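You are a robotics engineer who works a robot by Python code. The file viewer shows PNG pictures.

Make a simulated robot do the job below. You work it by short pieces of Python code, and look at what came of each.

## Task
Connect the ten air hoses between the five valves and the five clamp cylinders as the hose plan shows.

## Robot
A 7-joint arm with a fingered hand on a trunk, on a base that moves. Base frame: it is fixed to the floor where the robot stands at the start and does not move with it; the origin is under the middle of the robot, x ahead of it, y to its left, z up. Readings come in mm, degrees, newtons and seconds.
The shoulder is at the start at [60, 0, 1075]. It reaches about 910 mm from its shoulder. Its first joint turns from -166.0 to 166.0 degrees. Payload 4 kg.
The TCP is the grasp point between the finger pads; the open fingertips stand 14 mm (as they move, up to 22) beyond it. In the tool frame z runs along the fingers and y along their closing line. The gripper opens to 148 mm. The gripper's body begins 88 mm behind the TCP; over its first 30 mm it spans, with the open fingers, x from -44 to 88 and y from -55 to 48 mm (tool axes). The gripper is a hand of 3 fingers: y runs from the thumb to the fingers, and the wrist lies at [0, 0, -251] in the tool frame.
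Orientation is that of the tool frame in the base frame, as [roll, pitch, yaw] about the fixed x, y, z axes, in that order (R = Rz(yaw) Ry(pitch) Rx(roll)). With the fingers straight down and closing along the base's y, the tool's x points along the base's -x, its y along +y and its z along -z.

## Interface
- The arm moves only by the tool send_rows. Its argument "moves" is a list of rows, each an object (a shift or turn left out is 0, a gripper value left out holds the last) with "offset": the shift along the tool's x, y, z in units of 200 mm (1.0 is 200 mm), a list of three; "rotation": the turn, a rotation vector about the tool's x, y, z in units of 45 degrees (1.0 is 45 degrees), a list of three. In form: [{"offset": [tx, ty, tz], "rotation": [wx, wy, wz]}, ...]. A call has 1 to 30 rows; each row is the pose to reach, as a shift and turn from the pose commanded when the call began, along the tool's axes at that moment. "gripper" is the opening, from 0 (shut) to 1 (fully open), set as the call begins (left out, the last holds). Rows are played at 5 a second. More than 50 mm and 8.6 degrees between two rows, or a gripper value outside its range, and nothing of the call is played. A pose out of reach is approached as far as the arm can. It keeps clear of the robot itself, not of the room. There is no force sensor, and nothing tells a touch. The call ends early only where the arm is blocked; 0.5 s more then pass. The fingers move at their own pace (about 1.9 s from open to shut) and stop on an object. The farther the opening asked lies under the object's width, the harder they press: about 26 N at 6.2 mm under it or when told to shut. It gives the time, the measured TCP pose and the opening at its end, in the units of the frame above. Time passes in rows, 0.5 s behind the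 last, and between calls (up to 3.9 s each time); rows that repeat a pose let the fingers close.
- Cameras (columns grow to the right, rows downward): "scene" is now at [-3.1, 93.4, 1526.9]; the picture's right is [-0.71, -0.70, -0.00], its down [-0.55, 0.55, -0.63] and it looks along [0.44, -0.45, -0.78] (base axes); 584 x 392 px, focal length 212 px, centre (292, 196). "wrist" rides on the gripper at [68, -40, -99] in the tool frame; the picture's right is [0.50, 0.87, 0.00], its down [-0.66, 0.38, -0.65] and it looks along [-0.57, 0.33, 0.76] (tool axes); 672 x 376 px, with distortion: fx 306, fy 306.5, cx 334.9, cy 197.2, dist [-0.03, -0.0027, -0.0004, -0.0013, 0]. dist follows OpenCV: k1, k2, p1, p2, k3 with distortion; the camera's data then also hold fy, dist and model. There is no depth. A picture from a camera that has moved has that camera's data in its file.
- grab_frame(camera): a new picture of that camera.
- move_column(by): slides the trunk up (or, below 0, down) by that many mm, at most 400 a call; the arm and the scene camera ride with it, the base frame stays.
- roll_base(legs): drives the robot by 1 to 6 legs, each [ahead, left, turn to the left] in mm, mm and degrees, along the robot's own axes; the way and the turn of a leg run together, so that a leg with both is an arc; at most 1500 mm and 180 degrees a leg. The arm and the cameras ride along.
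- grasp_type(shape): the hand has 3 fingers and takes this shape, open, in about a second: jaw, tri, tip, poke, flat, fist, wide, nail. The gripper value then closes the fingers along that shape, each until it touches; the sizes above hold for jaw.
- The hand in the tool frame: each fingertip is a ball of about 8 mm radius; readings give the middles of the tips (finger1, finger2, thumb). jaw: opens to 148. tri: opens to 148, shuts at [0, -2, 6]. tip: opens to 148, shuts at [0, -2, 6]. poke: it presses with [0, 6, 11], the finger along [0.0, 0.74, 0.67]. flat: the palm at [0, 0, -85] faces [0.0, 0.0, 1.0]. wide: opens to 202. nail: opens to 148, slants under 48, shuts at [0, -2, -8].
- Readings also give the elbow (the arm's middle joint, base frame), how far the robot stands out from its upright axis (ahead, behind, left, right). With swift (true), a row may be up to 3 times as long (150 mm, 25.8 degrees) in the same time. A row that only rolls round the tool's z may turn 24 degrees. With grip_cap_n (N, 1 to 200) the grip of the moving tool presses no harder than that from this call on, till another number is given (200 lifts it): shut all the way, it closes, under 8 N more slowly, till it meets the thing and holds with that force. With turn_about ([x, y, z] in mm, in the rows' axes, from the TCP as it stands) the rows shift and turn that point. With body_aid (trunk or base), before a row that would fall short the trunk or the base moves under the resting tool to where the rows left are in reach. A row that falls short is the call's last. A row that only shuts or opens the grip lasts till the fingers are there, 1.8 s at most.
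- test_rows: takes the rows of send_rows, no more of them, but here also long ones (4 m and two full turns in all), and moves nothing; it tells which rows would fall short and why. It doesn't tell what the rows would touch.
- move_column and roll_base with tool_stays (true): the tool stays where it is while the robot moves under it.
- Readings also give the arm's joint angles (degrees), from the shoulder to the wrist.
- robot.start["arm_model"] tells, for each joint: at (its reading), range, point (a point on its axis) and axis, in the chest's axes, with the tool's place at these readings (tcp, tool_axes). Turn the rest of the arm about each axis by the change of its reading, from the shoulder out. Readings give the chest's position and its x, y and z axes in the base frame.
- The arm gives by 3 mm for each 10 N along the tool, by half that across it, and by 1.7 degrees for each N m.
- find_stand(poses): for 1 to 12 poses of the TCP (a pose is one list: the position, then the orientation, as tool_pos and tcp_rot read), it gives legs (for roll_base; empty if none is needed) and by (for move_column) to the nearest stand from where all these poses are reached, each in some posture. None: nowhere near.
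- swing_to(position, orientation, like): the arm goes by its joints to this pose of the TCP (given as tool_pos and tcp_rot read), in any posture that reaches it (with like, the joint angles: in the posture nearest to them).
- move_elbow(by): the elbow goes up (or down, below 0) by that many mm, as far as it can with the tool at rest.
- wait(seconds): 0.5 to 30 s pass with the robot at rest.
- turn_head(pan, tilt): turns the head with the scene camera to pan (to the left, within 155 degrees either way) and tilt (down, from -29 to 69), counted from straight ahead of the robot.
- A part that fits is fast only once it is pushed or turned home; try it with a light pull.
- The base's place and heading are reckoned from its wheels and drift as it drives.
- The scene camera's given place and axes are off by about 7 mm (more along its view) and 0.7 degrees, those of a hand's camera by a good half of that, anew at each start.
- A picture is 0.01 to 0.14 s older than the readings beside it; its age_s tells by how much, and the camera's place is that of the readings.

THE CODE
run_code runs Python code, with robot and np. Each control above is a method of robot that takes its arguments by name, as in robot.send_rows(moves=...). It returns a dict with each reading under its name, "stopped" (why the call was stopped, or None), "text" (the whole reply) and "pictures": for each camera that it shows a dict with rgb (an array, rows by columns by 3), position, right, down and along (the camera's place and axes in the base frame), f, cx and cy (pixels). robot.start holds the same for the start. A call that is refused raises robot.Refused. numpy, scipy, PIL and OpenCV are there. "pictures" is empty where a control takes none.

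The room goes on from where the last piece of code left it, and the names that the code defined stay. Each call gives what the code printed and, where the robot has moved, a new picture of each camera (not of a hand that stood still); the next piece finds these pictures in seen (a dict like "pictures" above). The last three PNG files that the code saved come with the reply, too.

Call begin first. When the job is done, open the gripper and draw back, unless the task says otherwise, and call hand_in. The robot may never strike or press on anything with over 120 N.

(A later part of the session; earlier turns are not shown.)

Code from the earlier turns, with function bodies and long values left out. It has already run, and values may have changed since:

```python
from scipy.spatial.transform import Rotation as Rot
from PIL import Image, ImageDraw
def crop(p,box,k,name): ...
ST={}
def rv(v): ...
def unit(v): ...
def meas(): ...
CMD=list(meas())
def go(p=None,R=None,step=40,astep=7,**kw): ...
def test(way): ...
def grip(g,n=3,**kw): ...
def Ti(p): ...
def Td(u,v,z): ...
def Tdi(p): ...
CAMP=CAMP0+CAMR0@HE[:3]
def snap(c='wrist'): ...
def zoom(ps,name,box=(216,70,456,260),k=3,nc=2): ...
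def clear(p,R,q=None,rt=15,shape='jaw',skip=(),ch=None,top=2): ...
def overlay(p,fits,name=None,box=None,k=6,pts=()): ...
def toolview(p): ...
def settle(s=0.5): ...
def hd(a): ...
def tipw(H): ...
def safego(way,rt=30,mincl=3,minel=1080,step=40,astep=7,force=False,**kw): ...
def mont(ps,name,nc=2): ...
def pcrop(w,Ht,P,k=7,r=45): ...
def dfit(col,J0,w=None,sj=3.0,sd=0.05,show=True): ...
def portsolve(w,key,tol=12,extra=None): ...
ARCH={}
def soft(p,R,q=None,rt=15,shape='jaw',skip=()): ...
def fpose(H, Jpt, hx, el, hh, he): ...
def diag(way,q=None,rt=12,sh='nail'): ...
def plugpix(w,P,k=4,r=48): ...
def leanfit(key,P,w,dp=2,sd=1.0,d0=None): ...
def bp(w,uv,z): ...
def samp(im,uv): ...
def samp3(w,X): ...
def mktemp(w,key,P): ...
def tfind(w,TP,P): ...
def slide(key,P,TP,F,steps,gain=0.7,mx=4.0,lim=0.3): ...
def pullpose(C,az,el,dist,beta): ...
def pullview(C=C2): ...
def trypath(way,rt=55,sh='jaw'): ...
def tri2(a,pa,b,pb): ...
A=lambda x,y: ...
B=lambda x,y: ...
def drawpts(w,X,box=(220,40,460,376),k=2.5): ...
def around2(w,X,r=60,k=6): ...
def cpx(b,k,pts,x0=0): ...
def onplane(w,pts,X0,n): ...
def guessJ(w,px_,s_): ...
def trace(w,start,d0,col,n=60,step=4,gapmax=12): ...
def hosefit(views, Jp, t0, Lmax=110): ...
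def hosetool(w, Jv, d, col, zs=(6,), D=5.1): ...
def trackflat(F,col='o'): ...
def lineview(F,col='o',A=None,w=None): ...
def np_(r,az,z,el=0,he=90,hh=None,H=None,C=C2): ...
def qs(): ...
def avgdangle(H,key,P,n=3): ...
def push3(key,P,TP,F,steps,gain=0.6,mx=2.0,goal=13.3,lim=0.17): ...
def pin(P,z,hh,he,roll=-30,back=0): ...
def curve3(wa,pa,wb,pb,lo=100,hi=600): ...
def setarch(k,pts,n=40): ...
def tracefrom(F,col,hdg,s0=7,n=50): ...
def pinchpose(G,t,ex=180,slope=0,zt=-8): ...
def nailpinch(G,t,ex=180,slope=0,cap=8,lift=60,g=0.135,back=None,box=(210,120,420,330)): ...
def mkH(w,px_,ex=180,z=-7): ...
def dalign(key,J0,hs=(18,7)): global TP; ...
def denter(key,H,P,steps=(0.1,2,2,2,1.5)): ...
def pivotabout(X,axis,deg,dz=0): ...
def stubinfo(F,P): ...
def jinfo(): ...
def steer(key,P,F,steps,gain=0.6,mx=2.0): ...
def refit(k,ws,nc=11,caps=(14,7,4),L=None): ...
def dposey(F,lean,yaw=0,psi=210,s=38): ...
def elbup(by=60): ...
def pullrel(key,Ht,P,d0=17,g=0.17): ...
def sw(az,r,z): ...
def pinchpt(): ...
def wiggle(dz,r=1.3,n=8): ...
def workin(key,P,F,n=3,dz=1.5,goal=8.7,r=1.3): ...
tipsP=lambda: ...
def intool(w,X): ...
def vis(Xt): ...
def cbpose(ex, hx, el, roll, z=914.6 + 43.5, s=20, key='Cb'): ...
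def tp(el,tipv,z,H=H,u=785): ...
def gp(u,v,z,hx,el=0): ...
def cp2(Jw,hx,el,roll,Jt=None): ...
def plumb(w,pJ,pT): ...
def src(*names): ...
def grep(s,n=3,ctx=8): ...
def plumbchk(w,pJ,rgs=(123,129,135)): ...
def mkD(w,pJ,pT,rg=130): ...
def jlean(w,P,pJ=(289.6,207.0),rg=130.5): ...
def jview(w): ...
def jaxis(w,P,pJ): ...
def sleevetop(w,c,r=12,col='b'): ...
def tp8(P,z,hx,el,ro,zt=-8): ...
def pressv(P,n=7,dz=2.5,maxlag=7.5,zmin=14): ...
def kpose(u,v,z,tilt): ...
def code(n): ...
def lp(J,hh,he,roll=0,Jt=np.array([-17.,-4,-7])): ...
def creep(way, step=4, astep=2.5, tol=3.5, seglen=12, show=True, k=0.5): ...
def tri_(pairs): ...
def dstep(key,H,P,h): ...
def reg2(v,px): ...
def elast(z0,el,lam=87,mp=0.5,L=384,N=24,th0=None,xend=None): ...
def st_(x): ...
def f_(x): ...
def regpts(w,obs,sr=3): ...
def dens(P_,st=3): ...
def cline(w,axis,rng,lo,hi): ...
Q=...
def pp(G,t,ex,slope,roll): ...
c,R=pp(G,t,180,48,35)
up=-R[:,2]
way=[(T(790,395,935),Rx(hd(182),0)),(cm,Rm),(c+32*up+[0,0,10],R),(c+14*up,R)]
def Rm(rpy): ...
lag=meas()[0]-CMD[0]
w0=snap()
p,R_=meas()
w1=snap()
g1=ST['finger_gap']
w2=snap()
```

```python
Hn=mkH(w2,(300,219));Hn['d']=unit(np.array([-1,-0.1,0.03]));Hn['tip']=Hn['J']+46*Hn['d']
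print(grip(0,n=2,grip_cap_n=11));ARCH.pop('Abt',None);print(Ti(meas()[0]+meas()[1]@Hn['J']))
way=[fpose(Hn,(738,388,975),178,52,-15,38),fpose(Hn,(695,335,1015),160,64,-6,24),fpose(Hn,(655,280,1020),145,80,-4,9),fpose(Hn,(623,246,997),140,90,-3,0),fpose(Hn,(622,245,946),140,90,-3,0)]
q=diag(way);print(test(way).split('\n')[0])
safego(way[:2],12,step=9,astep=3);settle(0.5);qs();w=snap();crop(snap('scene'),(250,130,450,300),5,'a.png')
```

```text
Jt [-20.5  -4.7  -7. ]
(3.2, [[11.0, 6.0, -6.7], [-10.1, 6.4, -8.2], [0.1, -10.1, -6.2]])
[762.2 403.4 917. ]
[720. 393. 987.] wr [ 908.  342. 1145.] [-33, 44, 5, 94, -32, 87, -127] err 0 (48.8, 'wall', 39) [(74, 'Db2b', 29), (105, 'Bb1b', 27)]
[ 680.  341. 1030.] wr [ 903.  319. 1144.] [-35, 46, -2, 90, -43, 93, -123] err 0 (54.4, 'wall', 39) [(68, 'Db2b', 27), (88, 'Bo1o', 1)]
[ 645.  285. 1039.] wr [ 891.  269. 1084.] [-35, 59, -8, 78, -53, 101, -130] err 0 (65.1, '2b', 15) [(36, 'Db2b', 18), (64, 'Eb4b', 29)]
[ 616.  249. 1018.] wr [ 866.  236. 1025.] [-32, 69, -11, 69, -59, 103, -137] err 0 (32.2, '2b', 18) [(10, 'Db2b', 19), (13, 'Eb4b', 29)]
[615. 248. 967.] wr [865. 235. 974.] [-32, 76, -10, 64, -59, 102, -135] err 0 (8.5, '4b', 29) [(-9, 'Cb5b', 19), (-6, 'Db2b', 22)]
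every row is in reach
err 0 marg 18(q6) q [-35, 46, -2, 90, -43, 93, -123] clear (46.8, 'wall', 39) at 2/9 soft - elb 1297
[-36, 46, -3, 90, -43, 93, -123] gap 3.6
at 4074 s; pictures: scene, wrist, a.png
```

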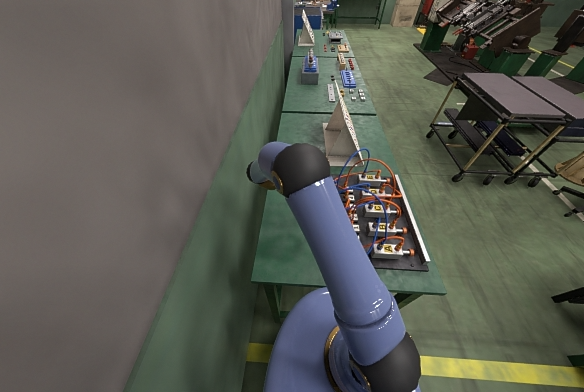

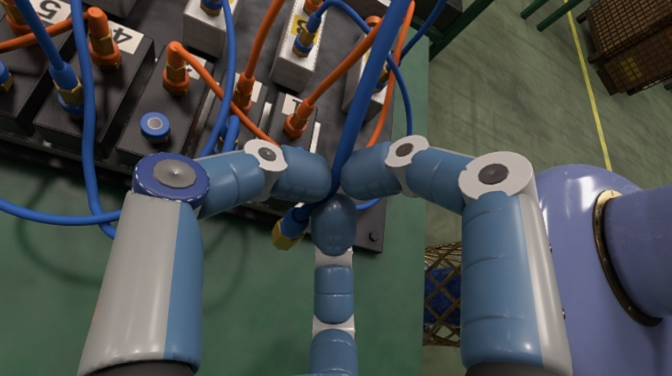

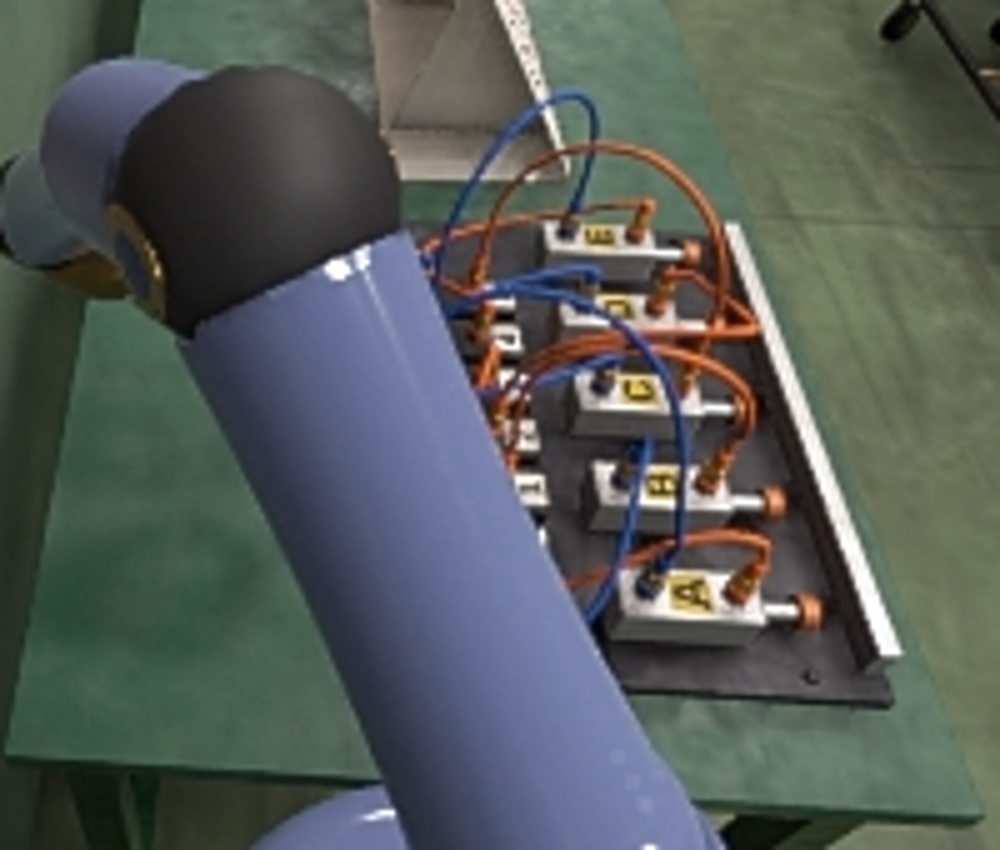

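```python
key='3b'
safego(way[2:3],12,step=8,astep=3);settle(0.5);qs();wa=snap()
if ST['finger_gap']>2:
    safego(way[3:4],12,step=6,astep=2.5);settle(1.5);qs()
    H=dfit('b',Hn['J']+[1,0,1],sj=3,sd=0.08);P=portsolve(H['w'],key);Image.fromarray(H['img']).save('b.png');crop(snap('scene'),(250,130,450,300),5,'a.png')
    if P is not None: print('tip-P',Tdi(tipw(H)[0]-P))
```

```text
err 0 marg 14(q6) q [-35, 59, -9, 77, -53, 101, -130] clear (55.4, 'wall', 39) at 0/4 soft (36, 'Db2b', 18) elb 1288
[-35, 58, -8, 78, -53, 100, -130] gap 3.6
err 0 marg 12(q6) q [-33, 69, -11, 68, -59, 103, -138] clear (32.2, '2b', 18) at 2/3 soft (10, 'Db2b', 19) elb 1233
[-33, 68, -11, 69, -59, 102, -138] gap 3.3
dangle tip [-65.7 -12.3  -1.5] J [-20.3  -4.8  -2.6] off [ 0.3 -4. ] score 41.8 52 sd [0.9 0.2 0.8]
solve n 1 True d [-1.6  1.6  0.1] rot [0. 0. 0.] rms 0.0
tip-P [-3.2 -2.5 35.8]
at 4086 s; pictures: scene, wrist, b.png, a.png
```

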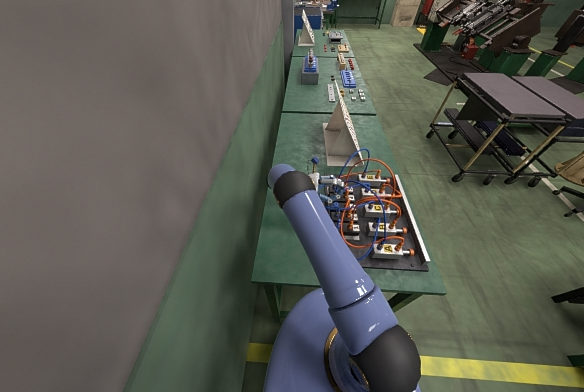

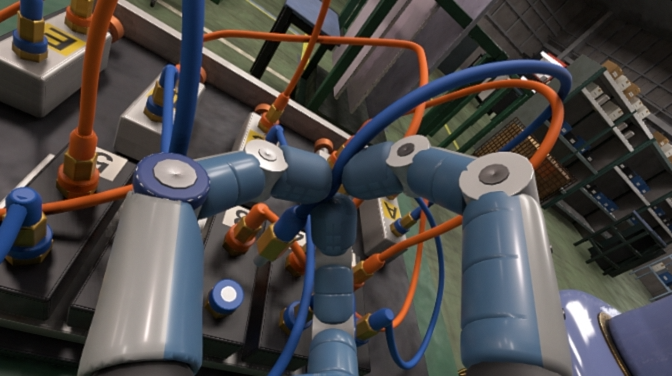

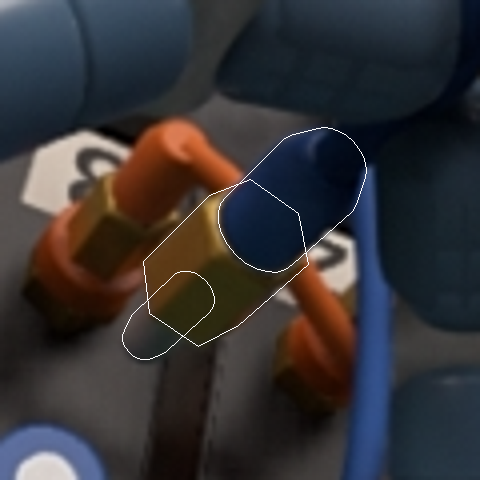

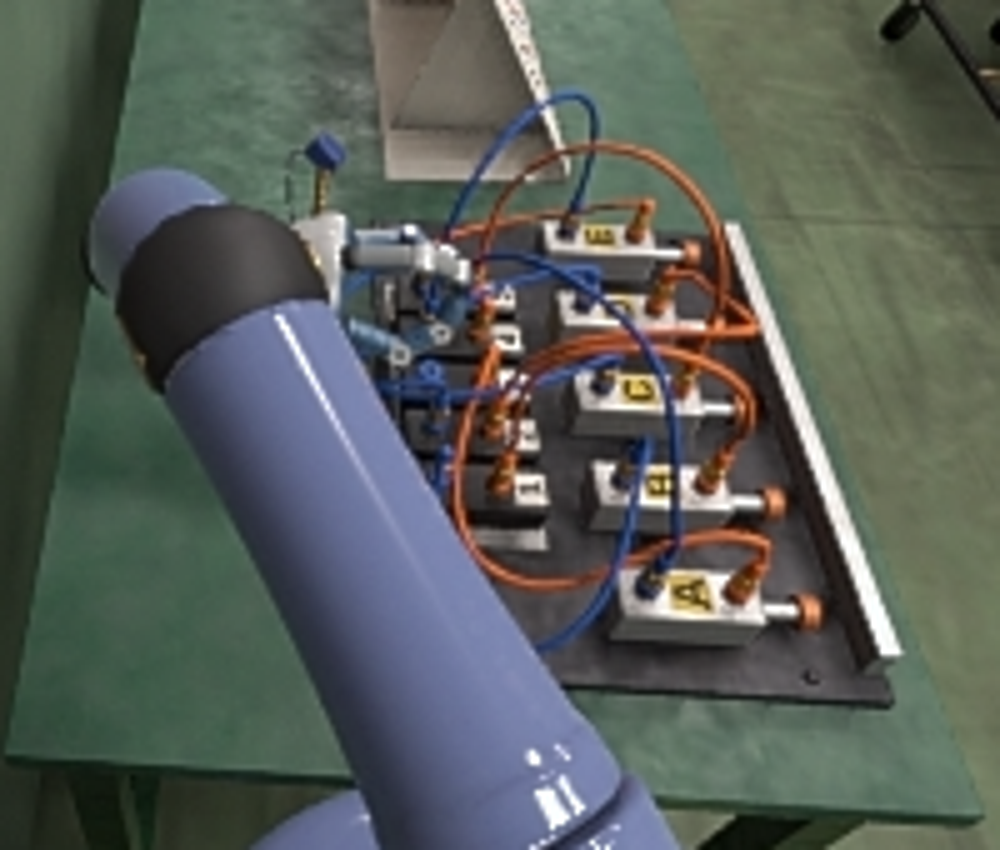

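```python
TP=mktemp(H['w'],key,P)
Hn=dict(J=H['J'].copy(),d=unit(np.array([-1,-0.05,0.12])));Hn['tip']=Hn['J']+46*Hn['d'];Pt=Ti(P)
safego([fpose(Hn,(Pt[0],Pt[1],Pt[2]+46+24),0,90,-3,0)],12,step=4,astep=2);settle(1.5)
H,P=dstep(key,H,P,14);H,P=dstep(key,H,P,7)
H=dfit('b',H['J'],sj=1.5,sd=0.06);Pq=tfind(H['w'],TP,P);print('P-tip',Tdi(Pq-tipw(H)[0]));Image.fromarray(overlay(toolview(H['w']),[H],k=6)).save('b.png');Image.fromarray(pcrop(H['w'],H,Pq,7,36)).save('a.png');print(clear(CMD[0]-[0,0,22],CMD[1],None,12,'nail',top=3),soft(CMD[0]-[0,0,22],CMD[1],None,12,'nail'));qs()
```

```text
err 0 marg 14(q6) q [-32, 67, -10, 70, -57, 99, -134] clear (26.0, '2b', 17) at 1/2 soft (6, 'Db2b', 19) elb 1237
dangle tip [-66.9  -7.9   1.9] J [-21.1  -4.5  -1.6] off [ 2.5 -1.4] score 38.8 48 sd [0.7 0.2 0.6]
[port [-0.5 -1.7] ncc 1.00] P-tip [  0.4  -0.8 -23.8]
dangle tip [-67.   -9.2   2.5] J [-21.4  -4.5  -1.5] off [ 1.8 -3.1] score 47.7 61 sd [0.5 0.1 0.5]
[port [1.6 1.1] ncc 0.99] P-tip [  1.2   1.8 -12.8]
dangle tip [-66.5  -8.    2.7] J [-20.8  -4.9  -2. ] off [ 1.1 -1. ] score 51.2 63 sd [0.6 0.2 0.5]
[port [-0.6 -0.1] ncc 0.94] P-tip [-0.7 -1.7 -8.4]
[(11.1, '2b', 15), (14.7, '4b', 29), (22.9, '3b', 15)] [(-10, 'Db2b', 22), (-9, 'Cb5b', 19), (11, 'Eb4b', 29)]
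[-32, 69, -10, 69, -56, 99, -133] gap 3.3
at 4096 s; pictures: scene, wrist, b.png, a.png
```

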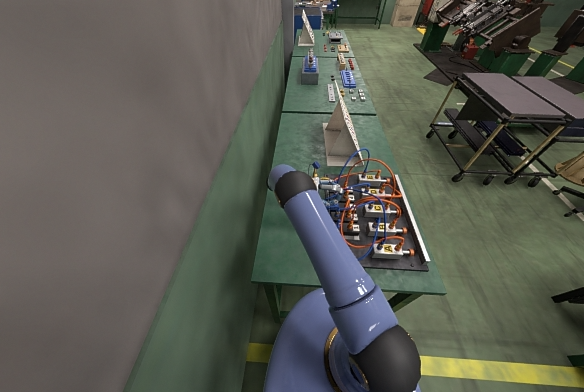

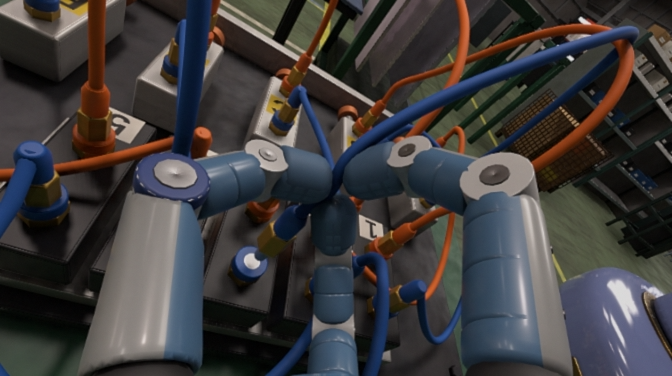

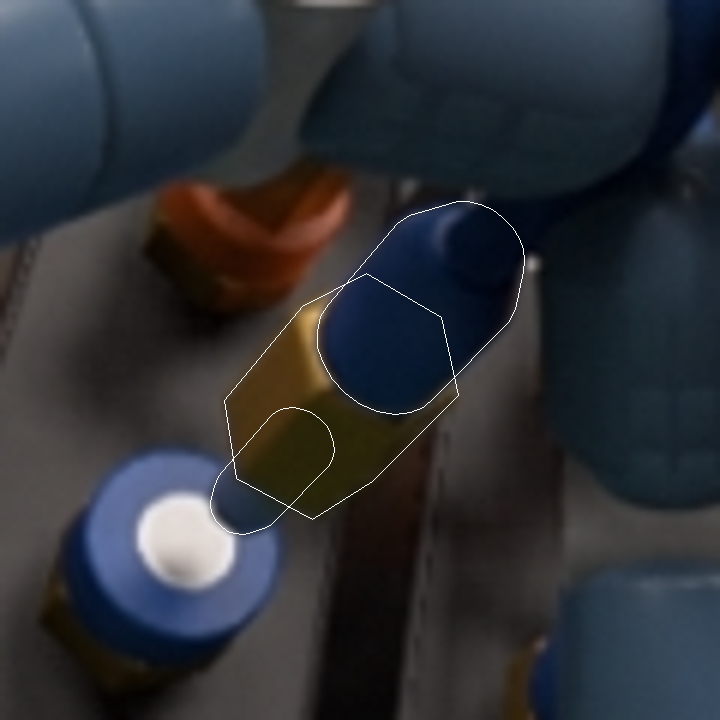

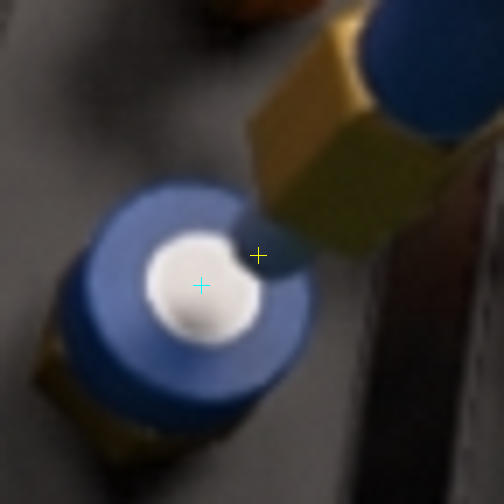

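```python
Hs=[]
for i in range(3):
    settle(1.0);Hs.append(dfit('b',H['J'],sj=2.5,sd=0.04))
H=Hs[-1];H2=dict(H);H2['tip']=np.mean([h['tip'] for h in Hs],0);H2['tip']=H2['tip']-0.5*unit(H2['tip']-CAMP);P=Pq.copy()
Ht,P=denter(key,H2,P,steps=(0.1,2,2,1.5));w=snap();Pq=tfind(w,TP,P);F=leanfit(key,Pq,w,1.5,2);print(pinchpt())
```

```text
dangle tip [-67.   -7.8   1.9] J [-21.3  -4.9  -1.6] off [ 2.5 -0.9] score 44.4 53 sd [0.6 0.2 0.6]
dangle tip [-67.5  -7.6   2.5] J [-21.8  -4.7  -1.4] off [ 2.  -0.8] score 37.2 45 sd [0.8 0.2 0.7]
dangle tip [-67.3  -7.7   2.2] J [-21.5  -4.7  -1.4] off [ 2.4 -1. ] score 39.7 47 sd [0.7 0.2 0.6]
[port [ 0.  -0.1] ncc 0.95] [port [ 0.8 -1.2] ncc 0.86] P-tip [ 0.8  0.1 -3.5]
[port [-0.9 -1.6] ncc 0.85] P-tip [ 0.2 -0.5 -3.2]
cmd -3.4 meas -4.3 lag [-1.8  1.9  1. ] gap 3.3
cmd -1.4 meas -2.0 lag [-1.2  0.4  0.7] gap 2.9
cmd 0.6 meas 0.2 lag [-0.1  1.6  0.5] gap 2.9
cmd 2.1 meas 2.3 lag [-0.7  1.8 -0.1] gap 2.9
[port [0.5 0.4] ncc 0.70] depth 1.9 lean(top) [-3.6  1.1] score 44.6 56 tcp-P [-5.2  6.2 64.6]
[ 3.3  5.4 60.4]
at 4107 s; pictures: scene, wrist, a.png
```

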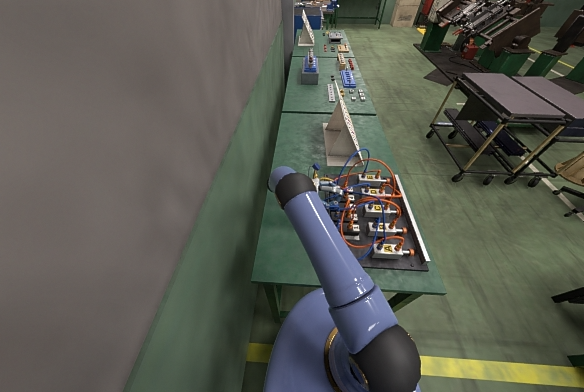

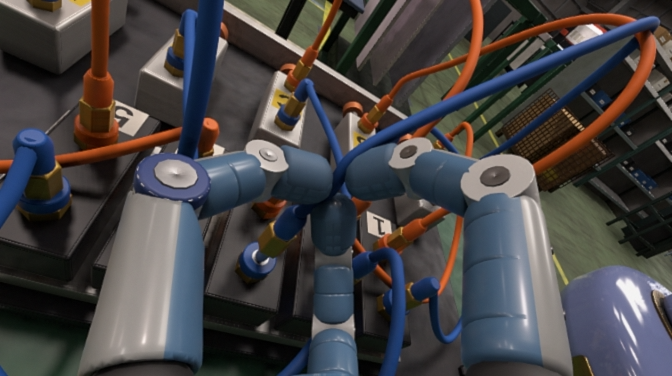

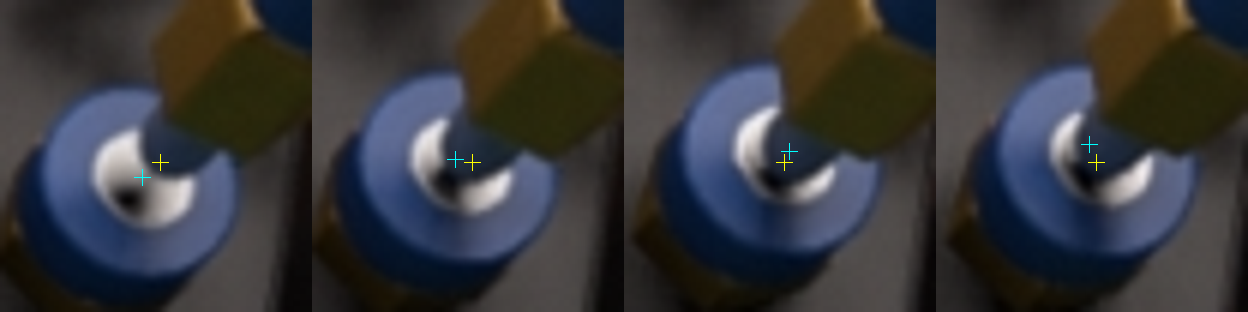

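```python
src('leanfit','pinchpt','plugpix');ims=[]
for dz in (1.5,1.5):
    go(CMD[0]+Td(0.6,-0.2,-dz),step=1);settle(0.5);w=snap();Pq=tfind(w,TP,P);F=leanfit(key,Pq,w,F['depth']+1,2,F['d']);print(pinchpt(),ST['finger_gap'],ST['fingertips'],Tdi(meas()[0]-CMD[0]));ims.append(plugpix(w,P+[0,0,15],7,45))
    if np.linalg.norm(F['d'][:2])>0.14: break
mont(ims,'a.png',2)
```

```text
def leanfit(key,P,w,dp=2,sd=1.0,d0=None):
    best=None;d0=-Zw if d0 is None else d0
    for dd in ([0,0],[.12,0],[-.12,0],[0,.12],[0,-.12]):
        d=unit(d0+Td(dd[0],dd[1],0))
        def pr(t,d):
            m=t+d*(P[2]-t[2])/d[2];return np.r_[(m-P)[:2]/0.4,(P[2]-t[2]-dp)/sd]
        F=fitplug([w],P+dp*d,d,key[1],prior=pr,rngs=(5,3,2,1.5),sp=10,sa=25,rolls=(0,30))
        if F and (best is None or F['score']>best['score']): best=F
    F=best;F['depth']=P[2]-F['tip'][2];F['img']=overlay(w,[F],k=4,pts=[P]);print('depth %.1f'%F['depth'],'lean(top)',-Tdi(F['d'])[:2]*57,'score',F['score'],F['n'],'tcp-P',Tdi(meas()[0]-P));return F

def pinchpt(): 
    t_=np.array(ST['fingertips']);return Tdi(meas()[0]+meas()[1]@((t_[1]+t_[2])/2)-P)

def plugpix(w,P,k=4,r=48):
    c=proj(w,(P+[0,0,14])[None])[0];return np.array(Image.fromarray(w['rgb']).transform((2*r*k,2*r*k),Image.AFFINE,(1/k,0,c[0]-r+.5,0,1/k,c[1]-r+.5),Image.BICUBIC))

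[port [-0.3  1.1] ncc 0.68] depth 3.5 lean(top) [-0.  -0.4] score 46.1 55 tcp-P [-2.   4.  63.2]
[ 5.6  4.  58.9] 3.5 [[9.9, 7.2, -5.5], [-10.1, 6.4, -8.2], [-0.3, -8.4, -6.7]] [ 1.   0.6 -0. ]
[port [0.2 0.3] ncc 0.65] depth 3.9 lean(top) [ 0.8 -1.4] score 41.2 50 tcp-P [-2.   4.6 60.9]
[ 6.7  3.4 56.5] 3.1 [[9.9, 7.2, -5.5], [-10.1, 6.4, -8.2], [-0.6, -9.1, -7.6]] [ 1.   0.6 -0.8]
at 4109 s; pictures: scene, wrist, a.png
```

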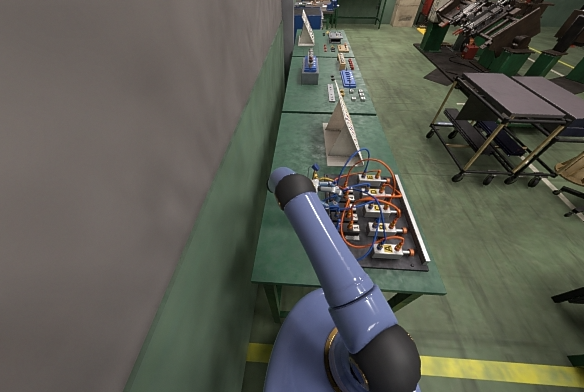

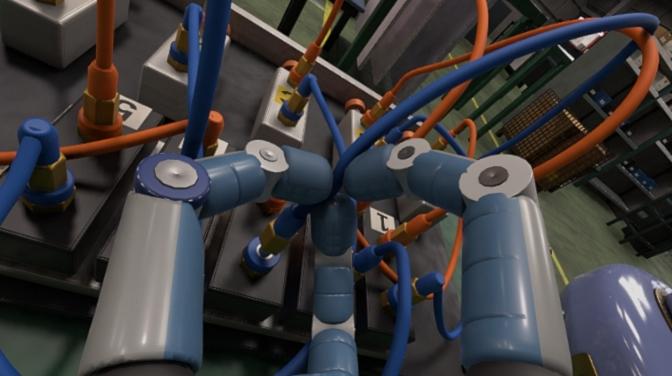

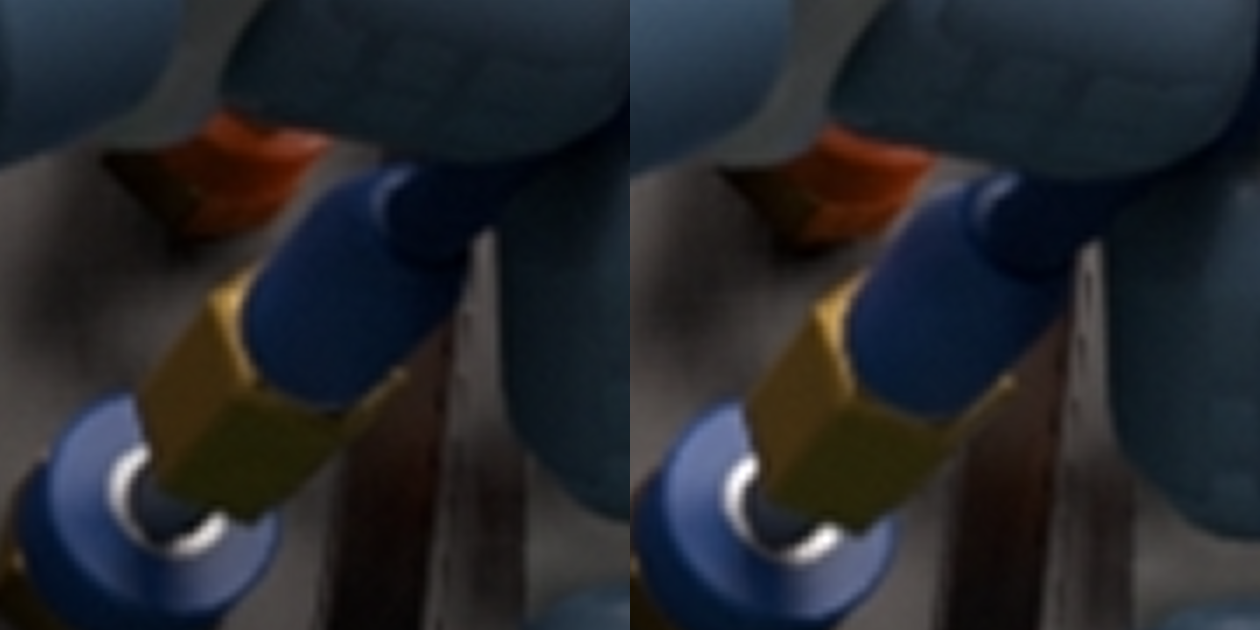

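```python
Jt=np.array([-21.,-4.8,-1.8]);Jw=CMD[0]+CMD[1]@Jt
Hn=dict(J=Jt,d=unit(np.array([-1,-0.09,0.25])));Hn['tip']=Jt+46*Hn['d']
p_,R_=fpose(Hn,Ti(Jw),0,90,-3,0);print(np.degrees(Rot.from_matrix(CMD[1].T@R_).as_rotvec()),clear(p_-[0,0,14],R_,None,12,'nail',top=3),soft(p_-[0,0,14],R_,None,12,'nail'))
ims=[];p0_,R0_=CMD[0].copy(),CMD[1].copy();rr=Rot.from_matrix(R0_.T@R_).as_rotvec()
for f_ in (0.5,1.0):
    Rk=R0_@Rot.from_rotvec(rr*f_).as_matrix();go(Jw-Rk@Jt,Rk,step=1,astep=1);settle(0.5);w=snap();Pq=tfind(w,TP,P);F=leanfit(key,Pq,w,F['depth'],2,F['d']);print(pinchpt(),ST['finger_gap'],ST['fingertips'],Tdi(meas()[0]-CMD[0]));ims.append(plugpix(w,P+[0,0,15],7,45))
    if np.linalg.norm(F['d'][:2])>0.14: break
mont(ims,'a.png',2)
```

```text
[ 0.5 -7.1 -2.3] [(9.6, '4b', 27), (13.2, '2b', 15), (20.5, '3b', 15)] [(-7, 'Cb5b', 19), (-5, 'Db2b', 22), (8, 'Eb4b', 29)]
[port [-0.9  0.2] ncc 0.62] depth 4.8 lean(top) [ 1.3 -0.1] score 35.6 47 tcp-P [-3.5  4.5 60.7]
[ 4.3  3.3 56.9] 3.1 [[9.9, 7.2, -5.5], [-10.1, 6.4, -8.2], [-0.6, -9.1, -7.6]] [-0.3  0.8 -0.8]
[port [-1.1 -1. ] ncc 0.64] depth 5.5 lean(top) [1.6 1.1] score 32.6 42 tcp-P [-4.7  5.  61.6]
[ 3.1  2.7 58.2] 3.1 [[9.9, 7.2, -5.5], [-10.1, 6.4, -8.2], [-0.6, -9.1, -7.6]] [-0.3  0.4  0.4]
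at 4113 s; pictures: scene, wrist, a.png
```

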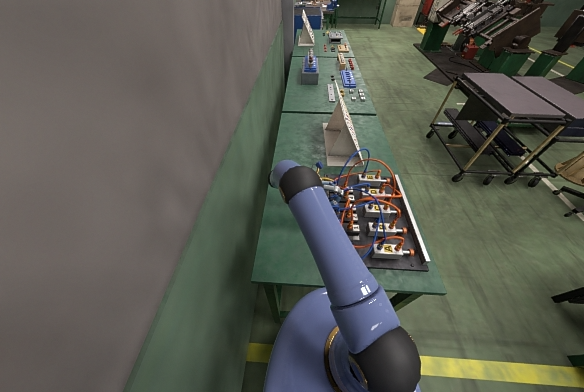

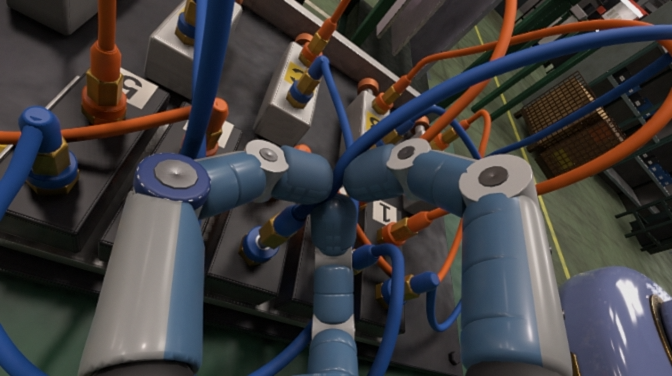

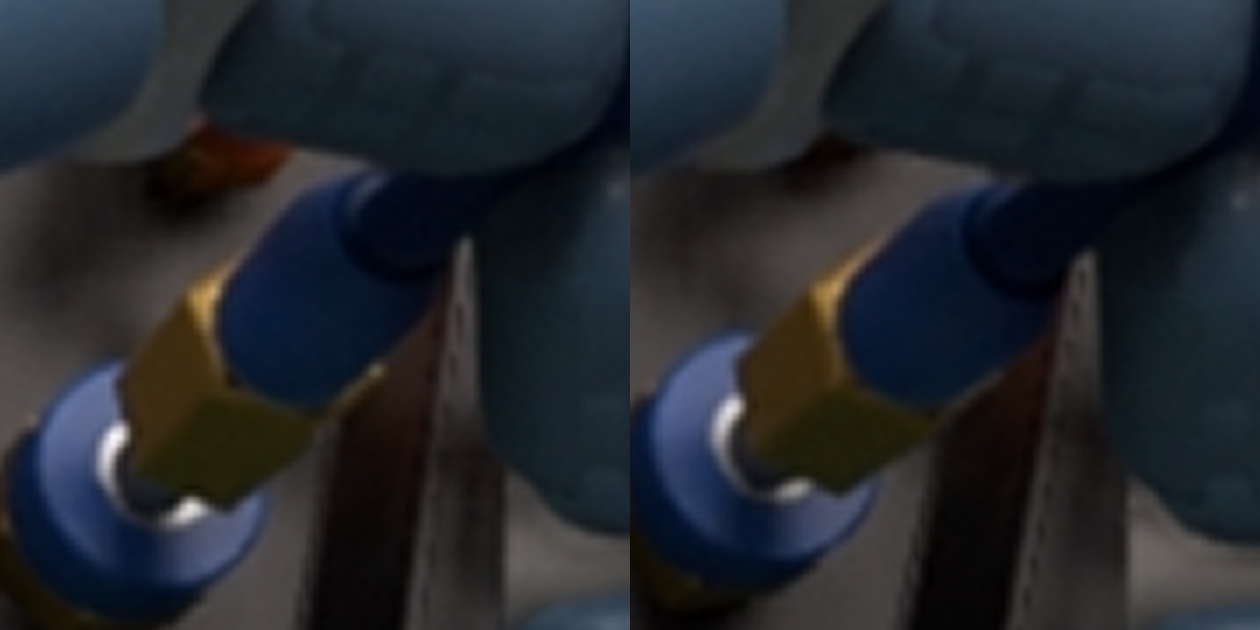

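```python
F=workin(key,P,F,n=3,dz=1.6,r=0.8,goal=8.3)
```

```text
[port [-0.3 -0.4] ncc 0.60] depth 6.8 lean(top) [ 1.1 -1.7] score 34.4 41 tcp-P [-3.8  4.9 59.7]
   pinch [ 4.9  3.2 56.3] 3.1 lag [1.4 0.9 0.1]
[port [-0.6 -0.6] ncc 0.59] depth 6.6 lean(top) [ 1.  -1.2] score 36.4 43 tcp-P [-6.4  6.2 58.1]
   pinch [ 1.8  4.3 54.7] 3.1 lag [-1.1  1.1  0.1]
[port [0.1 0.8] ncc 0.57] depth 7.1 lean(top) [-0.3 -2.8] score 31.4 38 tcp-P [-7.4  6.  56. ]
   pinch [ 1.2  4.9 52.5] 3.1 lag [-0.8  1.6 -0.4]
at 4121 s; pictures: scene, wrist, a.png
```

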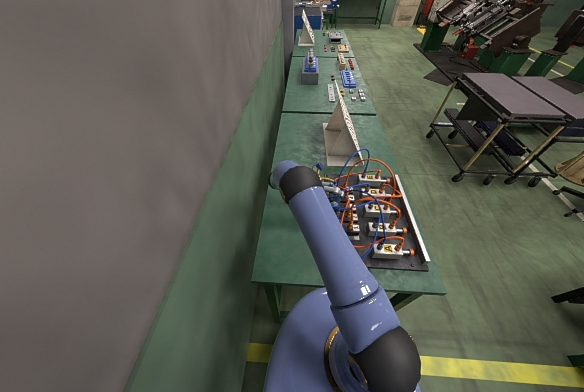

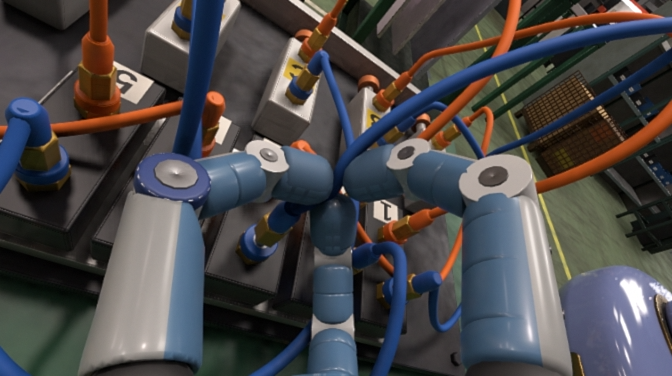

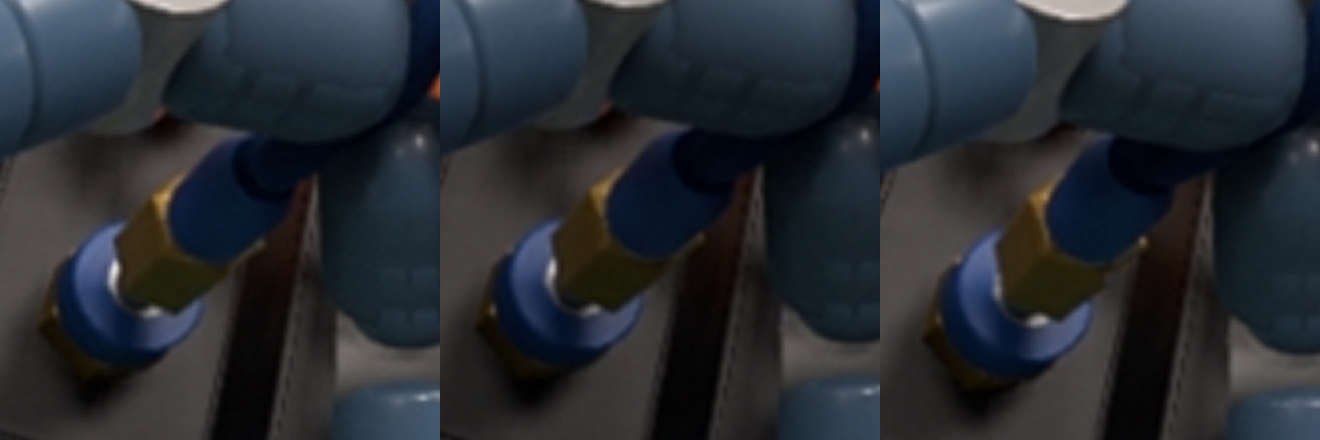

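```python
ims=[]
def lk(tag=''):
    global F
    w=snap();Pq=tfind(w,TP,P);Pq=P+np.clip(Pq-P,-1.5,1.5);F=leanfit(key,Pq,w,F['depth'],3,F['d']);print('  ',tag,'pinch',pinchpt(),ST['finger_gap'],ST['fingertips'],'lag',Tdi(meas()[0]-CMD[0]));ims.append(plugpix(w,P+[0,0,22],5,55));return w
lk();go(CMD[0]+Td(0,-1.5,2.5),step=1);lk('up');print(grip(0,n=3,grip_cap_n=18));lk('cap');mont(ims,'a.png',3)
```

```text
[port [-0.   1.1] ncc 0.58] depth 5.5 lean(top) [ 0.8 -2.2] score 37.3 44 tcp-P [-6.9  6.  56.8]
    pinch [ 2.1  5.1 53.5] 3.2 [[9.9, 7.2, -5.5], [-9.9, 5.0, -8.6], [-0.6, -9.1, -7.6]] lag [-0.5  0.5  0.4]
[port [-0.1  0.3] ncc 0.56] depth 5.8 lean(top) [ 1.9 -1.9] score 31.1 40 tcp-P [-5.6  6.1 57.8]
   up pinch [ 3.2  4.9 54.7] 3.2 [[9.9, 7.2, -5.5], [-9.5, 6.1, -8.2], [-0.6, -9.1, -7.6]] lag [ 0.7  1.2 -1.1]
(3.0, [[9.7, 7.1, -7.5], [-8.6, 5.9, -8.9], [-0.6, -9.1, -7.6]])
[port [-0.1  0.3] ncc 0.57] depth 6.2 lean(top) [ 0.6 -2.5] score 34.1 42 tcp-P [-5.7  6.1 57.8]
   cap pinch [ 3.3  4.8 55.2] 3.0 [[9.7, 7.1, -7.5], [-8.6, 5.9, -8.9], [-0.6, -9.1, -7.6]] lag [ 0.6  1.3 -1.1]
at 4122 s; pictures: scene, wrist, a.png
```

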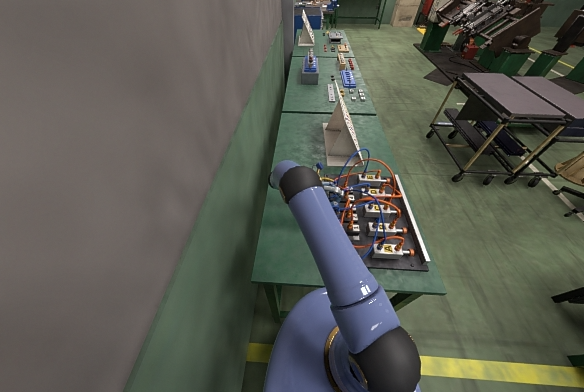

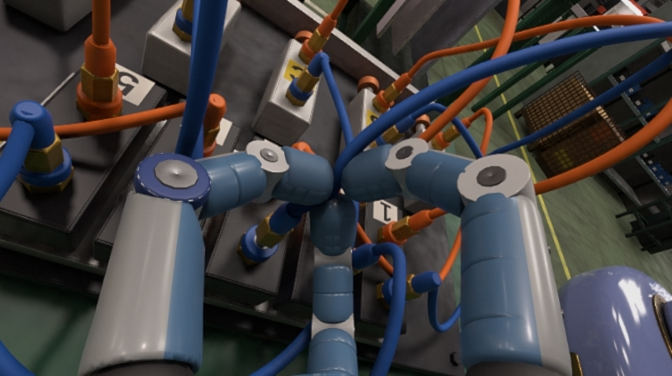

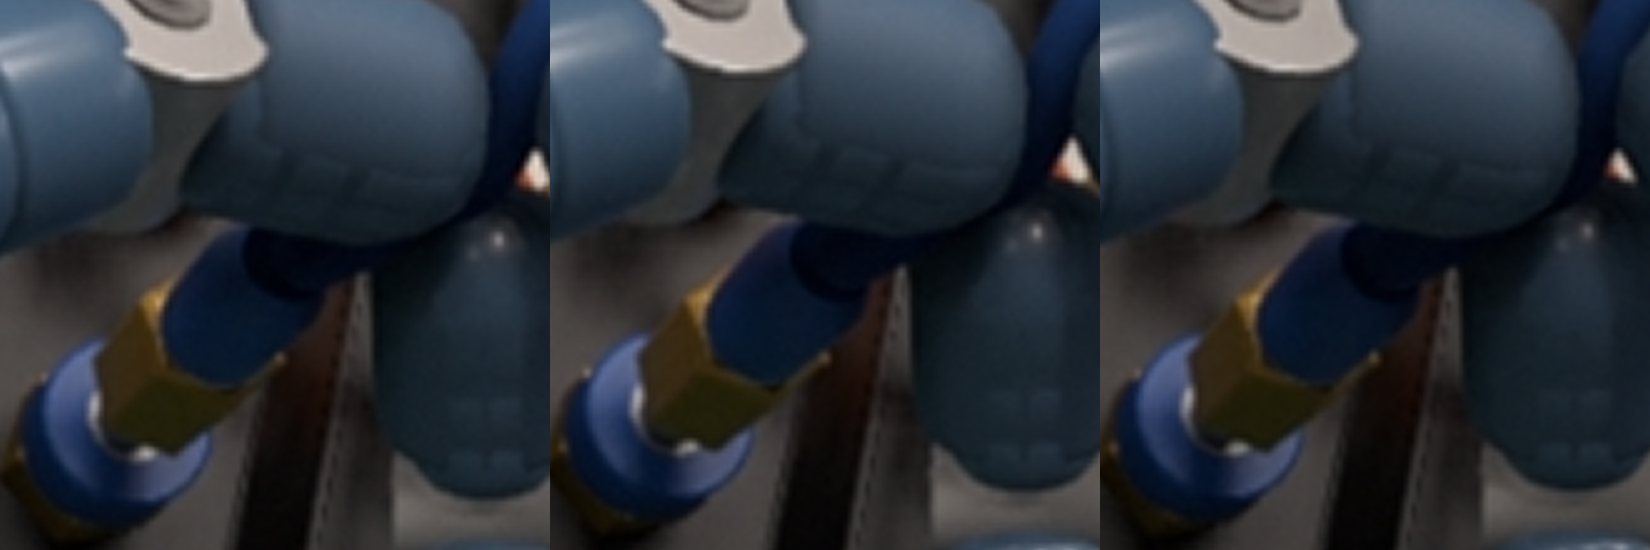

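```python
Jw=P+[0,0,46-7.0]+Td(0.4,-1.5,0);Jc=meas()[1].T@(Jw-meas()[0]);print('J in tool',Jc);Jw=CMD[0]+CMD[1]@Jc
R0_=CMD[1].copy();ax=hd(177)
for sg in (1,-1):
    Rk=rv(ax*10*sg)@R0_;print(sg,Tdi(Jw-Rk@Jc-CMD[0]))
sg=1 if Tdi(Jw-rv(ax*10)@R0_@Jc-CMD[0])[1]<0 else -1
Rk=rv(ax*10*sg)@R0_;print(clear(Jw-Rk@Jc-[0,0,11],Rk,None,12,'nail',top=3),soft(Jw-Rk@Jc-[0,0,11],Rk,None,12,'nail'))
ims=[]
for a in (5,10):
    Rk=rv(ax*a*sg)@R0_;go(Jw-Rk@Jc,Rk,step=1,astep=1.2);lk(a)
mont(ims,'a.png',2)
```

```text
J in tool [-19.1  -9.4  -1.9]
1 [ 0.2  3.1 -1.6]
-1 [-0.2 -3.4  1. ]
[(4.4, '4b', 29), (11.1, '2b', 15), (25.5, '3b', 15)] [(0, 'Db2b', 22), (1, 'Cb5b', 19), (6, 'Eb4b', 29)]
[port [-0.6  0.6] ncc 0.55] depth 4.5 lean(top) [ 1.7 -2.3] score 32.6 39 tcp-P [-7.2  3.6 59.7]
   5 pinch [ 1.4  2.8 57.1] 2.9 [[9.7, 7.1, -7.5], [-8.7, 6.0, -9.2], [-0.6, -9.1, -7.6]] lag [-1.3  0.7  0.2]
[port [-0.6 -1.1] ncc 0.52] depth 5.1 lean(top) [ 0.8 -2.2] score 39.3 50 tcp-P [-6.7  4.7 59.8]
   10 pinch [ 2.2  2.3 57. ] 2.9 [[10.3, 8.0, -7.0], [-9.0, 5.9, -9.6], [-0.6, -9.1, -7.6]] lag [-0.7  1.8 -0.1]
at 4125 s; pictures: scene, wrist, a.png
```

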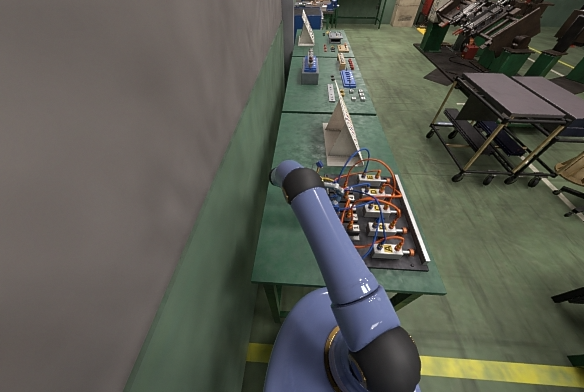

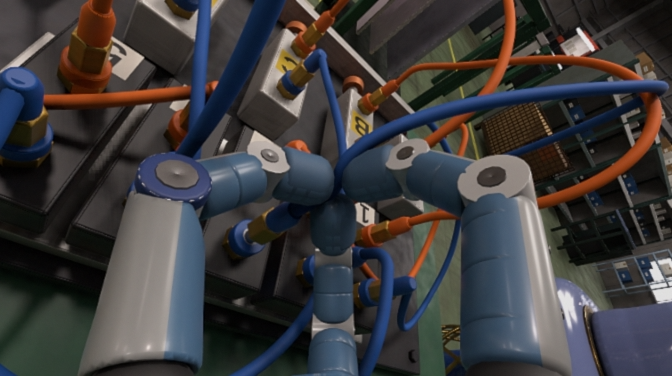

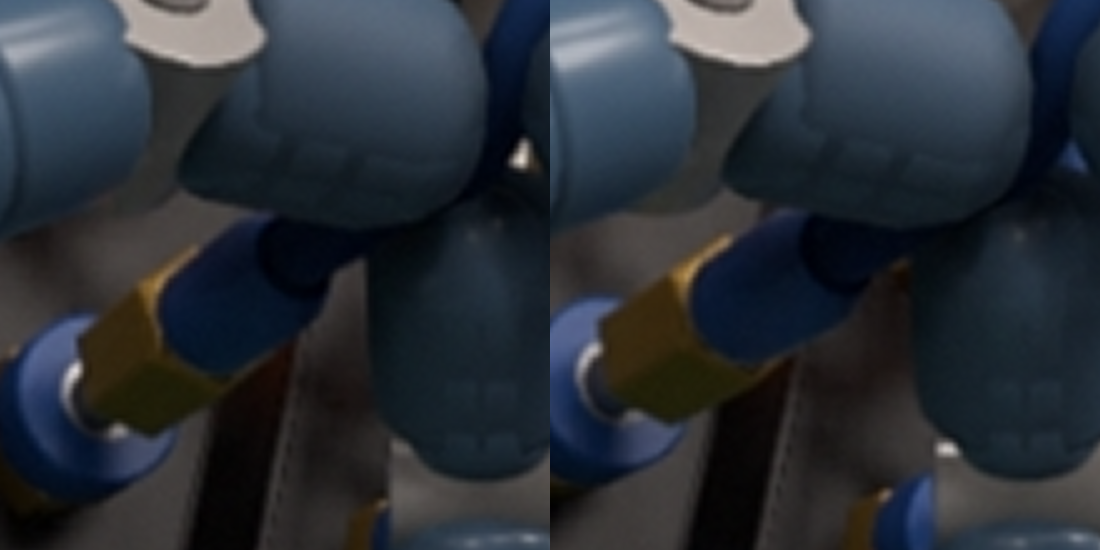

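```python
ims=[]
for i in range(4):
    go(CMD[0]+Td(-0.2,-0.1,-1.8),step=1.2);lk(i)
    if abs(pinchpt()[1])>5.5 or ST['finger_gap']<1.5 or F['depth']>13.3: break
mont(ims,'a.png',len(ims))
```

```text
[port [-0.8 -0.1] ncc 0.51] depth 5.0 lean(top) [ 1.9 -2.9] score 39.8 50 tcp-P [-5.8  3.3 58.4]
   0 pinch [ 2.7  1.8 55.3] 2.8 [[10.3, 8.0, -7.0], [-9.4, 5.4, -9.0], [-0.6, -9.1, -7.6]] lag [0.2 1.5 0.3]
[port [-0.1  0.2] ncc 0.48] depth 4.9 lean(top) [ 1.3 -3.7] score 36.9 43 tcp-P [-7.1  3.4 57. ]
   1 pinch [ 2.1  2.2 53.9] 2.8 [[10.3, 8.0, -7.0], [-9.4, 5.4, -9.0], [-0.6, -9.1, -7.6]] lag [-0.2  2.   0.7]
[port [-0.7 -1.2] ncc 0.48] depth 5.4 lean(top) [ 2.  -4.4] score 39.4 49 tcp-P [-6.4  4.  56.3]
   2 pinch [ 2.1  1.5 53.1] 2.8 [[9.3, 8.4, -7.1], [-9.4, 5.4, -9.0], [-0.6, -9.1, -7.6]] lag [0.1 1.4 1.8]
[port [0.3 0.1] ncc 0.47] depth 5.8 lean(top) [ 3.  -6.4] score 31.6 37 tcp-P [-8.4  2.2 54. ]
   3 pinch [ 1.2  0.4 51. ] 2.4 [[9.5, 8.7, -6.9], [-9.0, 4.6, -9.2], [-0.6, -9.1, -7.6]] lag [-0.7  0.9  1.3]
at 4128 s; pictures: scene, wrist
```

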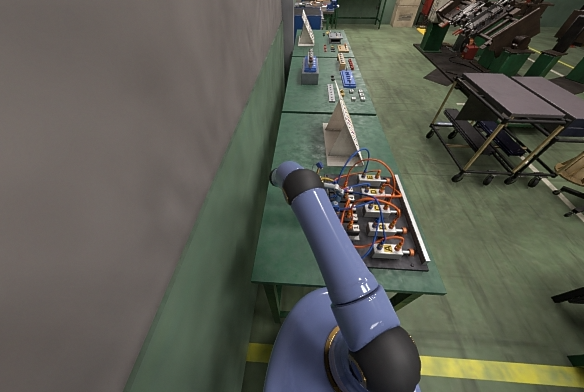

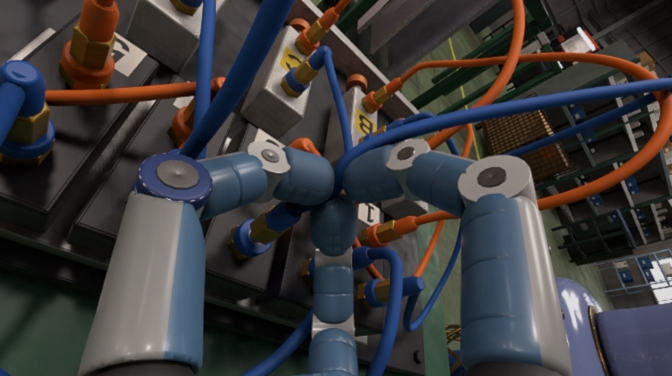

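```python
mont(ims,'b.png',2);Image.fromarray(F['img']).save('c.png')
```

```text
at 4128 s; pictures: b.png, c.png
```

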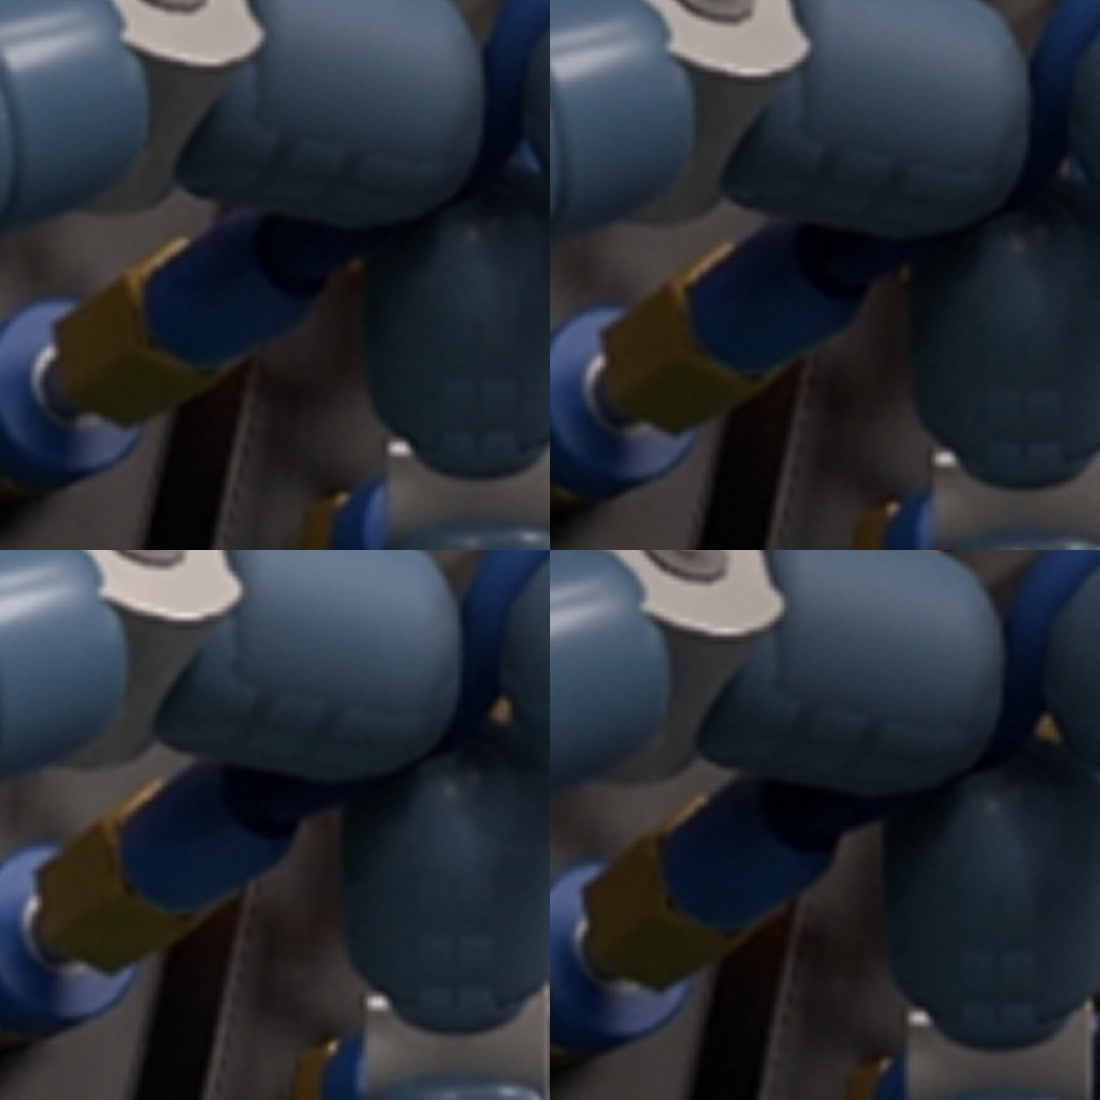

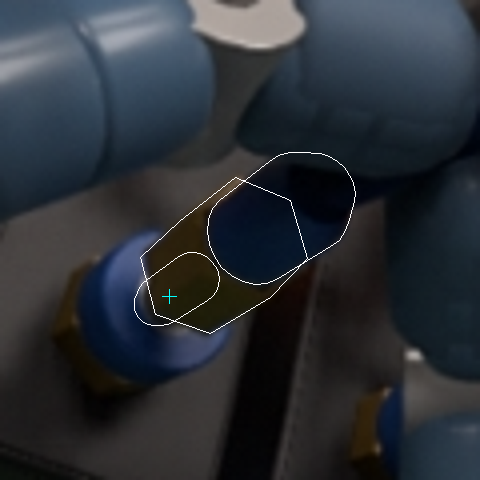

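```python
ims=[]
go(CMD[0]+Td(0,1,3),step=1.2);lk('up3');go(CMD[0]+Td(-0.5,1.2,2.5),step=1.2);lk('up5.5')
Jw=F['tip']-46*F['d'];print('J in tool',meas()[1].T@(Jw-meas()[0]));mont(ims,'b.png',2)
```

```text
[port [0.1 0.7] ncc 0.48] depth 6.6 lean(top) [ 1.2 -4.8] score 39.5 47 tcp-P [-7.7  2.9 55.8]
   up3 pinch [ 1.6  1.7 52.8] 2.5 [[9.5, 8.7, -6.9], [-9.0, 4.6, -9.2], [-0.6, -9.1, -7.6]] lag [-0.3  1.2  0.1]
[port [-1.2  0.1] ncc 0.48] depth 5.5 lean(top) [ 0.2 -2.5] score 48.3 56 tcp-P [-7.   4.4 58.8]
   up5.5 pinch [ 1.1  2.6 55.8] 2.5 [[10.1, 6.3, -6.8], [-9.0, 4.6, -9.2], [-0.6, -9.1, -7.6]] lag [-0.3  0.9  0.6]
J in tool [-17.7  -9.9  -3.1]
at 4130 s; pictures: scene, wrist, b.png
```

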